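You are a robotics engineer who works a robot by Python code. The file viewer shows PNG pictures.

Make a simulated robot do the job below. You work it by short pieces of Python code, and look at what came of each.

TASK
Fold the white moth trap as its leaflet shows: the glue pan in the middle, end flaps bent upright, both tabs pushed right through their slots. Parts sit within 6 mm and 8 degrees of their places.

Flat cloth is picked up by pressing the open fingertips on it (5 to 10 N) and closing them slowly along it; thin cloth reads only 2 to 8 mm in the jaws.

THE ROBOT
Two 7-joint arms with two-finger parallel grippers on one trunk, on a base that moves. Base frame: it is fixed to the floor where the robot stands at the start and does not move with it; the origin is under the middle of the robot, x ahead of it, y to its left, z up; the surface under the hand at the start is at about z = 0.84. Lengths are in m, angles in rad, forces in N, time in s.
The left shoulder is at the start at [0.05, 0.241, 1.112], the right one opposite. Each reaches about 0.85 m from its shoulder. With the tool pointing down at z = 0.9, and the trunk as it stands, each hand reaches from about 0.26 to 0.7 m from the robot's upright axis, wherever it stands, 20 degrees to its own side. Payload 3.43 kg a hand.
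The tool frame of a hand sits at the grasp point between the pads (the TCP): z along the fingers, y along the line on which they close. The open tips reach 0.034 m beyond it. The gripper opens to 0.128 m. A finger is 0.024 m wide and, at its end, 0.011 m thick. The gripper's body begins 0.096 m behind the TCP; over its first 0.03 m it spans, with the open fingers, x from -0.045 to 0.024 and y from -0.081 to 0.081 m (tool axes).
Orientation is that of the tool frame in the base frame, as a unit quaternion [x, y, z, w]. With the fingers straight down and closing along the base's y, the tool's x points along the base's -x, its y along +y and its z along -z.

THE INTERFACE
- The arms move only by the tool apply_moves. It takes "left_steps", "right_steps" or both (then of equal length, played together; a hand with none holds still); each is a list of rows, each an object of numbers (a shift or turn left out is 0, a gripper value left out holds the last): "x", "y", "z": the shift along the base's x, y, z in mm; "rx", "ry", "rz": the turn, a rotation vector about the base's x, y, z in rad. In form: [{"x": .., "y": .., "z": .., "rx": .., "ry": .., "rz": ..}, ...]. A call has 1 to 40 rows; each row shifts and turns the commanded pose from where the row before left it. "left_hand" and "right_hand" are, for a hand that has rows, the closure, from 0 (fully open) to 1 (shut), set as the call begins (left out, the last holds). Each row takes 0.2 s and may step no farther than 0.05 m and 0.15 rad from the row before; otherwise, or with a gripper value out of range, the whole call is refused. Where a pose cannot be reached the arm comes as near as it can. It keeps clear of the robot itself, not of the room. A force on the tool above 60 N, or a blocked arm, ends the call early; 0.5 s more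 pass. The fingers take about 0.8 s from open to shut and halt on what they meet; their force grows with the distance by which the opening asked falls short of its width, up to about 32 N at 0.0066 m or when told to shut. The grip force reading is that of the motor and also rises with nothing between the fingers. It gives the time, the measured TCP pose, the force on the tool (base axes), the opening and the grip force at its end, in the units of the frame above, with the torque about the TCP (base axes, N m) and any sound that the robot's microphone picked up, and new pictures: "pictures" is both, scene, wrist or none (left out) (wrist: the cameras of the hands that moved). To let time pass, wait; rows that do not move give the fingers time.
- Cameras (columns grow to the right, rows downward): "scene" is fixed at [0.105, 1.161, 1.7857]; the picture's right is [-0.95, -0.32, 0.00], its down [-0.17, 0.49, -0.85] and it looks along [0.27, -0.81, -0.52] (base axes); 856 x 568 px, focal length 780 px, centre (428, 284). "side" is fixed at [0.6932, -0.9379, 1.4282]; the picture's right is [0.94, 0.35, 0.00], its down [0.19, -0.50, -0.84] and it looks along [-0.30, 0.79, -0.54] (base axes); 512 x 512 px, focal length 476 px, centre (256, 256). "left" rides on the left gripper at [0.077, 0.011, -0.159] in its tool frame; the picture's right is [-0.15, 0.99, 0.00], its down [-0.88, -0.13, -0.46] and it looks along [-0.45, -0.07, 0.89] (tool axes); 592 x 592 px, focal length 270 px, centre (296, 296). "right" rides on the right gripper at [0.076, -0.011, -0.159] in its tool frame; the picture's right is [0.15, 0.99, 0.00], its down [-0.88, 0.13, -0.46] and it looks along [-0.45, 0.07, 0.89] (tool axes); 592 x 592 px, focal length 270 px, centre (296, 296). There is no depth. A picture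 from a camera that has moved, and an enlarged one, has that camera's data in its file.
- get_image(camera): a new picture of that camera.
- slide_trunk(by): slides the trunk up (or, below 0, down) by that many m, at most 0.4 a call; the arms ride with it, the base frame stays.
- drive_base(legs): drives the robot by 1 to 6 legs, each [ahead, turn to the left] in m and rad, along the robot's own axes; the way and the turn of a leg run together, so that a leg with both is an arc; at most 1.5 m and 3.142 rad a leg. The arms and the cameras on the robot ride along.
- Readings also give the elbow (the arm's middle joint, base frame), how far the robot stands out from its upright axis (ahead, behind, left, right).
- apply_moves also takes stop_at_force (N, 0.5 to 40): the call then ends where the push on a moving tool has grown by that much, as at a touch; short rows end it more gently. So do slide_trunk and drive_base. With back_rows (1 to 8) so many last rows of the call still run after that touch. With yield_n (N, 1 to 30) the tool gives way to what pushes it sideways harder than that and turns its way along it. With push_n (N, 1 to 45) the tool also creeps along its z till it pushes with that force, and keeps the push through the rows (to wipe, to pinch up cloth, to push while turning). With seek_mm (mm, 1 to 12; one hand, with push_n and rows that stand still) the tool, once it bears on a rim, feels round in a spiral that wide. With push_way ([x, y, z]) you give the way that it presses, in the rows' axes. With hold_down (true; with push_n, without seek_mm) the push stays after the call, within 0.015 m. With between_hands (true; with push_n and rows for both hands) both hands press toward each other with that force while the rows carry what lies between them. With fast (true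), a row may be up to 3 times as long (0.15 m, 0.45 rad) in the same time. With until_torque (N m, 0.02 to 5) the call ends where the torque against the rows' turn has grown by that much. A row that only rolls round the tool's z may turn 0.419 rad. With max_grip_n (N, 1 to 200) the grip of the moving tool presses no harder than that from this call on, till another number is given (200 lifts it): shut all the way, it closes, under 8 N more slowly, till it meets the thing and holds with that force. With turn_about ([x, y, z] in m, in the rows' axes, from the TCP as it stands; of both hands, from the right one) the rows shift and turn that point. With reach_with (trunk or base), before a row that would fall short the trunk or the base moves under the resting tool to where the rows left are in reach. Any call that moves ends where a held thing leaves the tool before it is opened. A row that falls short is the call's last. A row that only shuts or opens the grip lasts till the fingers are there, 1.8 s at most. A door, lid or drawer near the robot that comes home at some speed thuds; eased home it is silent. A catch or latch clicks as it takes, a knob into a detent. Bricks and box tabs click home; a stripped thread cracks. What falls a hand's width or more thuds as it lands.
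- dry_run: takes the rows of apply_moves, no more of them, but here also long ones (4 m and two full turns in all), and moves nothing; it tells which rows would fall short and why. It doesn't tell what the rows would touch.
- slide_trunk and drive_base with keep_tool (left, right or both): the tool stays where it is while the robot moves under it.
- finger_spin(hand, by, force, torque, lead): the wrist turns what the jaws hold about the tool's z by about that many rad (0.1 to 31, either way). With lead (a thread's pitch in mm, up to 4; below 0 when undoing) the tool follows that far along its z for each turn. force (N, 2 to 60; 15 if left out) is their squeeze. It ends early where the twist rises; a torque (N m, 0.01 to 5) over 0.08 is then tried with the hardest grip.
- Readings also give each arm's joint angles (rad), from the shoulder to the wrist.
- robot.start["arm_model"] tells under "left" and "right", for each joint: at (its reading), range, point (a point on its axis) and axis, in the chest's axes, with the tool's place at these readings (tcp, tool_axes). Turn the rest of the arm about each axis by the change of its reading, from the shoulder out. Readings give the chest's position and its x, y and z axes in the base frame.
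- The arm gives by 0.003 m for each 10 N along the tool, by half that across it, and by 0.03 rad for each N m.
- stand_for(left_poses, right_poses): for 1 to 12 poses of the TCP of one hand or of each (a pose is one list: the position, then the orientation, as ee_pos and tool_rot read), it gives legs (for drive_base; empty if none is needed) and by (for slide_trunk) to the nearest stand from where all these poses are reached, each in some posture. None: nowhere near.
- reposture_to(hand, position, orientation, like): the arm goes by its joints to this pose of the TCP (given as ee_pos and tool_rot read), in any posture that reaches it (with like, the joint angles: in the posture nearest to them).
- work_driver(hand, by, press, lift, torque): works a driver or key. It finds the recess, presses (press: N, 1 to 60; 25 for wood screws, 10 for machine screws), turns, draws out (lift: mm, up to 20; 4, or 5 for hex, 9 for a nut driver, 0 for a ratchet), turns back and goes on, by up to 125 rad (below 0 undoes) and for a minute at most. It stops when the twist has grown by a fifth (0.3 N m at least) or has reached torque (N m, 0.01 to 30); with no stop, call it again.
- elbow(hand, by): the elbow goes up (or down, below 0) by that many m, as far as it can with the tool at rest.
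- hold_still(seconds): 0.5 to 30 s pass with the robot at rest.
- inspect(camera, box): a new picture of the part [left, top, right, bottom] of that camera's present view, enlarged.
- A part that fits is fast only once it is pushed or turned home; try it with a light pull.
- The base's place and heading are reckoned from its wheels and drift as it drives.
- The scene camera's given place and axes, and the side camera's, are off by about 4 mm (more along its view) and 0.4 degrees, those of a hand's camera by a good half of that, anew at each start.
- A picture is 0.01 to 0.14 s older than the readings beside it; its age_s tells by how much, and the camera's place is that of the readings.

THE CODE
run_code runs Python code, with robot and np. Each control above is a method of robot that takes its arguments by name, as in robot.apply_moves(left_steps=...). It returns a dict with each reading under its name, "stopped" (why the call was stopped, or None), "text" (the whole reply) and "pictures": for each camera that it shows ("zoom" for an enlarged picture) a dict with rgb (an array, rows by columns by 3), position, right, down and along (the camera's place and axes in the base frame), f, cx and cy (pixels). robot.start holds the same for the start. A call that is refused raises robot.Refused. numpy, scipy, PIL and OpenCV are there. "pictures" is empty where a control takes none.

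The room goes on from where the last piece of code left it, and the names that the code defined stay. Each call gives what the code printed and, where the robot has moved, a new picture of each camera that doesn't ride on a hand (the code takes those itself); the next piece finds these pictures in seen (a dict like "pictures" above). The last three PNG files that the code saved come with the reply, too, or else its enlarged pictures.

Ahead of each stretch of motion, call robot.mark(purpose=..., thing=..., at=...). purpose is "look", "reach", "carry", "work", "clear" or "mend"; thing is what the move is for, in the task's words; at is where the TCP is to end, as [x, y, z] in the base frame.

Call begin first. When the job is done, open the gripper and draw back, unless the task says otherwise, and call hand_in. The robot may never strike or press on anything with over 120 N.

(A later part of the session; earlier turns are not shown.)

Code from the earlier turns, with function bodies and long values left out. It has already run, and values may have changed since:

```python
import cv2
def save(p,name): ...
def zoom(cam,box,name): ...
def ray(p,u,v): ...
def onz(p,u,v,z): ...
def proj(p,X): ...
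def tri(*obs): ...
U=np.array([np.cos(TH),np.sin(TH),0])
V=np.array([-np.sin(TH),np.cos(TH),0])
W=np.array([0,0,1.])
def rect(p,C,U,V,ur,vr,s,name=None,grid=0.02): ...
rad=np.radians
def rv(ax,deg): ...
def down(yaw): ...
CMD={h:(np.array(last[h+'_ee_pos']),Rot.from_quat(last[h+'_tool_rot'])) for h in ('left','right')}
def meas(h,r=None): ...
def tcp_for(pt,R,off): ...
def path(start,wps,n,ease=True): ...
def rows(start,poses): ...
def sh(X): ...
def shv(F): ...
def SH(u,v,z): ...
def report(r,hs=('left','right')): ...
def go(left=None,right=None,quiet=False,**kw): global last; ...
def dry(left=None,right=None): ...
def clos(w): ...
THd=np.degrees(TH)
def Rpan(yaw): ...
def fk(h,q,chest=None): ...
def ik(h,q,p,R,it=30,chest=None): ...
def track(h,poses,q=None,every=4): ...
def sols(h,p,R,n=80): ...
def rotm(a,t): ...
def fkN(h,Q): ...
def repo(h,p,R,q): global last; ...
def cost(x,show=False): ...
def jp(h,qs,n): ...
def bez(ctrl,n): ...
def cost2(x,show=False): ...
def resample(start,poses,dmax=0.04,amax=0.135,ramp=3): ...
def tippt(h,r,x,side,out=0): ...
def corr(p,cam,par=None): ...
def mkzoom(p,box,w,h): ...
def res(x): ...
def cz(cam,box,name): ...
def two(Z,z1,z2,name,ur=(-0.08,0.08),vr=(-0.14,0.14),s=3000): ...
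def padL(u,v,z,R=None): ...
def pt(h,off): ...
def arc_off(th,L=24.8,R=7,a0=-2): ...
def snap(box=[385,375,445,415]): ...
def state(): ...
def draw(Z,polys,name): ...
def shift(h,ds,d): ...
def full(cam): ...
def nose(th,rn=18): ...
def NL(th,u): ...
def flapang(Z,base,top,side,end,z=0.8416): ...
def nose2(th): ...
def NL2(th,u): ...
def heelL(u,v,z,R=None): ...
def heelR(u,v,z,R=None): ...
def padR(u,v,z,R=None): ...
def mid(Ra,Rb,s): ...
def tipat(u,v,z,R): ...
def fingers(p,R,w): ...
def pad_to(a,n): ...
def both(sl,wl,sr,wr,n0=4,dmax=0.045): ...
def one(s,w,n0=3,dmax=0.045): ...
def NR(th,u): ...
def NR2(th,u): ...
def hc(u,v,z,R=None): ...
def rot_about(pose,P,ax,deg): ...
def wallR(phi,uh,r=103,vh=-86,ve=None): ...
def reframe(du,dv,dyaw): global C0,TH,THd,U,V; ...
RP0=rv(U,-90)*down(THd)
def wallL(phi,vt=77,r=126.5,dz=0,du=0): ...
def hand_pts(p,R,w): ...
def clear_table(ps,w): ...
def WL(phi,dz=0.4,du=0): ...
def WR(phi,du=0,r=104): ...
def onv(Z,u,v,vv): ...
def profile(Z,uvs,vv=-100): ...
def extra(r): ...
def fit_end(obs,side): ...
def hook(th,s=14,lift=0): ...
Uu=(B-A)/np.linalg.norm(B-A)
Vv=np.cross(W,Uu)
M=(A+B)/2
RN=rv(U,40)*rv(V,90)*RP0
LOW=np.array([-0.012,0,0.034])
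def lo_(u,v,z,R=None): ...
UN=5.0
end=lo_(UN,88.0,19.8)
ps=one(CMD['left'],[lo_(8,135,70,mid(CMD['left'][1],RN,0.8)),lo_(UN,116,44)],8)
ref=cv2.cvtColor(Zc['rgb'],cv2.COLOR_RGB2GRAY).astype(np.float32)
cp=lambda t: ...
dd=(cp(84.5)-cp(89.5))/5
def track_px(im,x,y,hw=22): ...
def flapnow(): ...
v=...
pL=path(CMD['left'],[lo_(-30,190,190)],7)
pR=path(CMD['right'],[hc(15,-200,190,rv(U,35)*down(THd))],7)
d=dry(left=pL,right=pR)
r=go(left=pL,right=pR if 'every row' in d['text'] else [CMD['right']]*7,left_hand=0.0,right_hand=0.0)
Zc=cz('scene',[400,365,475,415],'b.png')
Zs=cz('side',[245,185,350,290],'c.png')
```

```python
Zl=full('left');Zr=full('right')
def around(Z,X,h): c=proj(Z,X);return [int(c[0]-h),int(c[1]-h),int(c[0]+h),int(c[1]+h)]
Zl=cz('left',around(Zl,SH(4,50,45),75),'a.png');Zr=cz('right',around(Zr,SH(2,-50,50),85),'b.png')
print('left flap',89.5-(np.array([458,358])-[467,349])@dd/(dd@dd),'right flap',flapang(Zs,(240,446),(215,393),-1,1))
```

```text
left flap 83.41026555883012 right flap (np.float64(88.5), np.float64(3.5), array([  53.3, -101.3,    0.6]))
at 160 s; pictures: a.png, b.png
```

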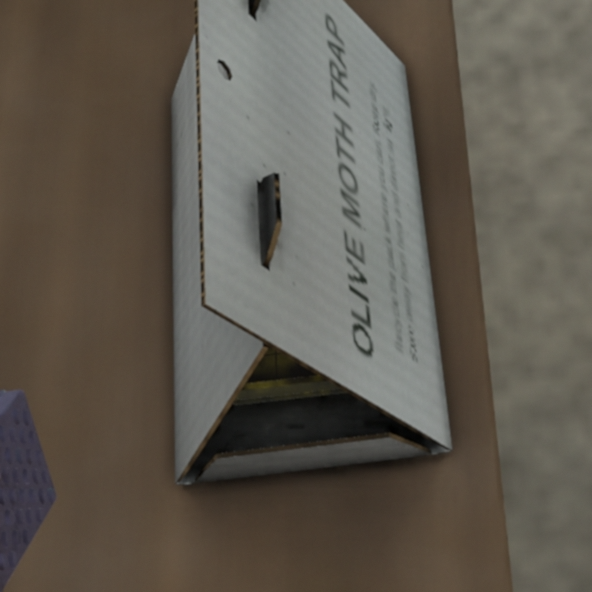

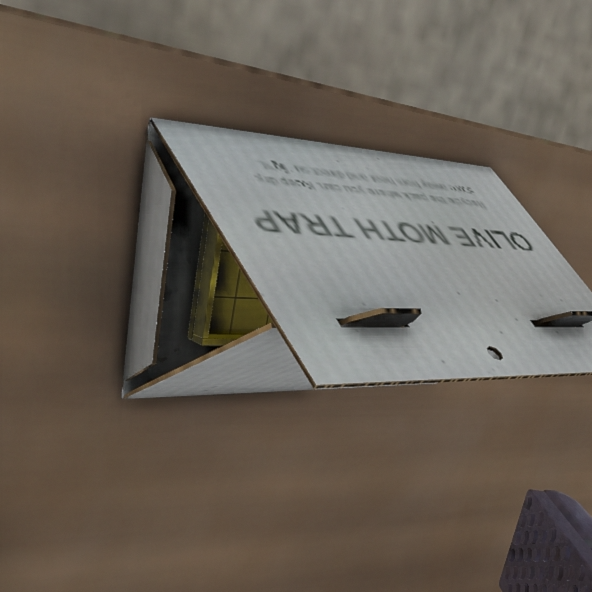

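```python
fit_end([(Zr,'A',(150.5,119)),(Zr,'B',(124,398)),(Zr,'fn',(173.5,191)),(Zr,'ff',(156,365)),(Zr,'T',(273,325)),(Zr,'S',(314,386)),(Zr,'A2',(491,167)),(Zr,'H',(495,353))],-1)
fit_end([(Zl,'A',(450,450)),(Zl,'B',(179,484)),(Zl,'fn',(390,434)),(Zl,'ff',(216,455)),(Zl,'T',(267,346)),(Zl,'S',(204,305)),(Zl,'A2',(405,62)),(Zl,'H',(224,70))],1)
print('pan right end',sh(onz(Zr,189,340,0.8416)),'floor',sh(onz(Zr,150.5,119,0.841)),sh(onz(Zr,124,398,0.841)))
```

```text
[1.8322 3.041  1.8449] [ 0.6775 -0.2111  0.2471] flap/alpha/beta [86.4127 59.5466 60.0619] rms 0.2404445329921979
[ 7.7831 -0.9326  0.3871] [-0.1674  0.1108 -0.3705] flap/alpha/beta [85.2507 59.0182 60.6501] rms 0.3436190269421266
pan right end [ 32.3 -66.4   0.6] floor [-53.1 -96.8   0. ] [ 57.6 -96.5   0. ]
at 160 s; pictures: none, as the robot has not moved
```

Request:
hand_in()

```text
Handed in.
```

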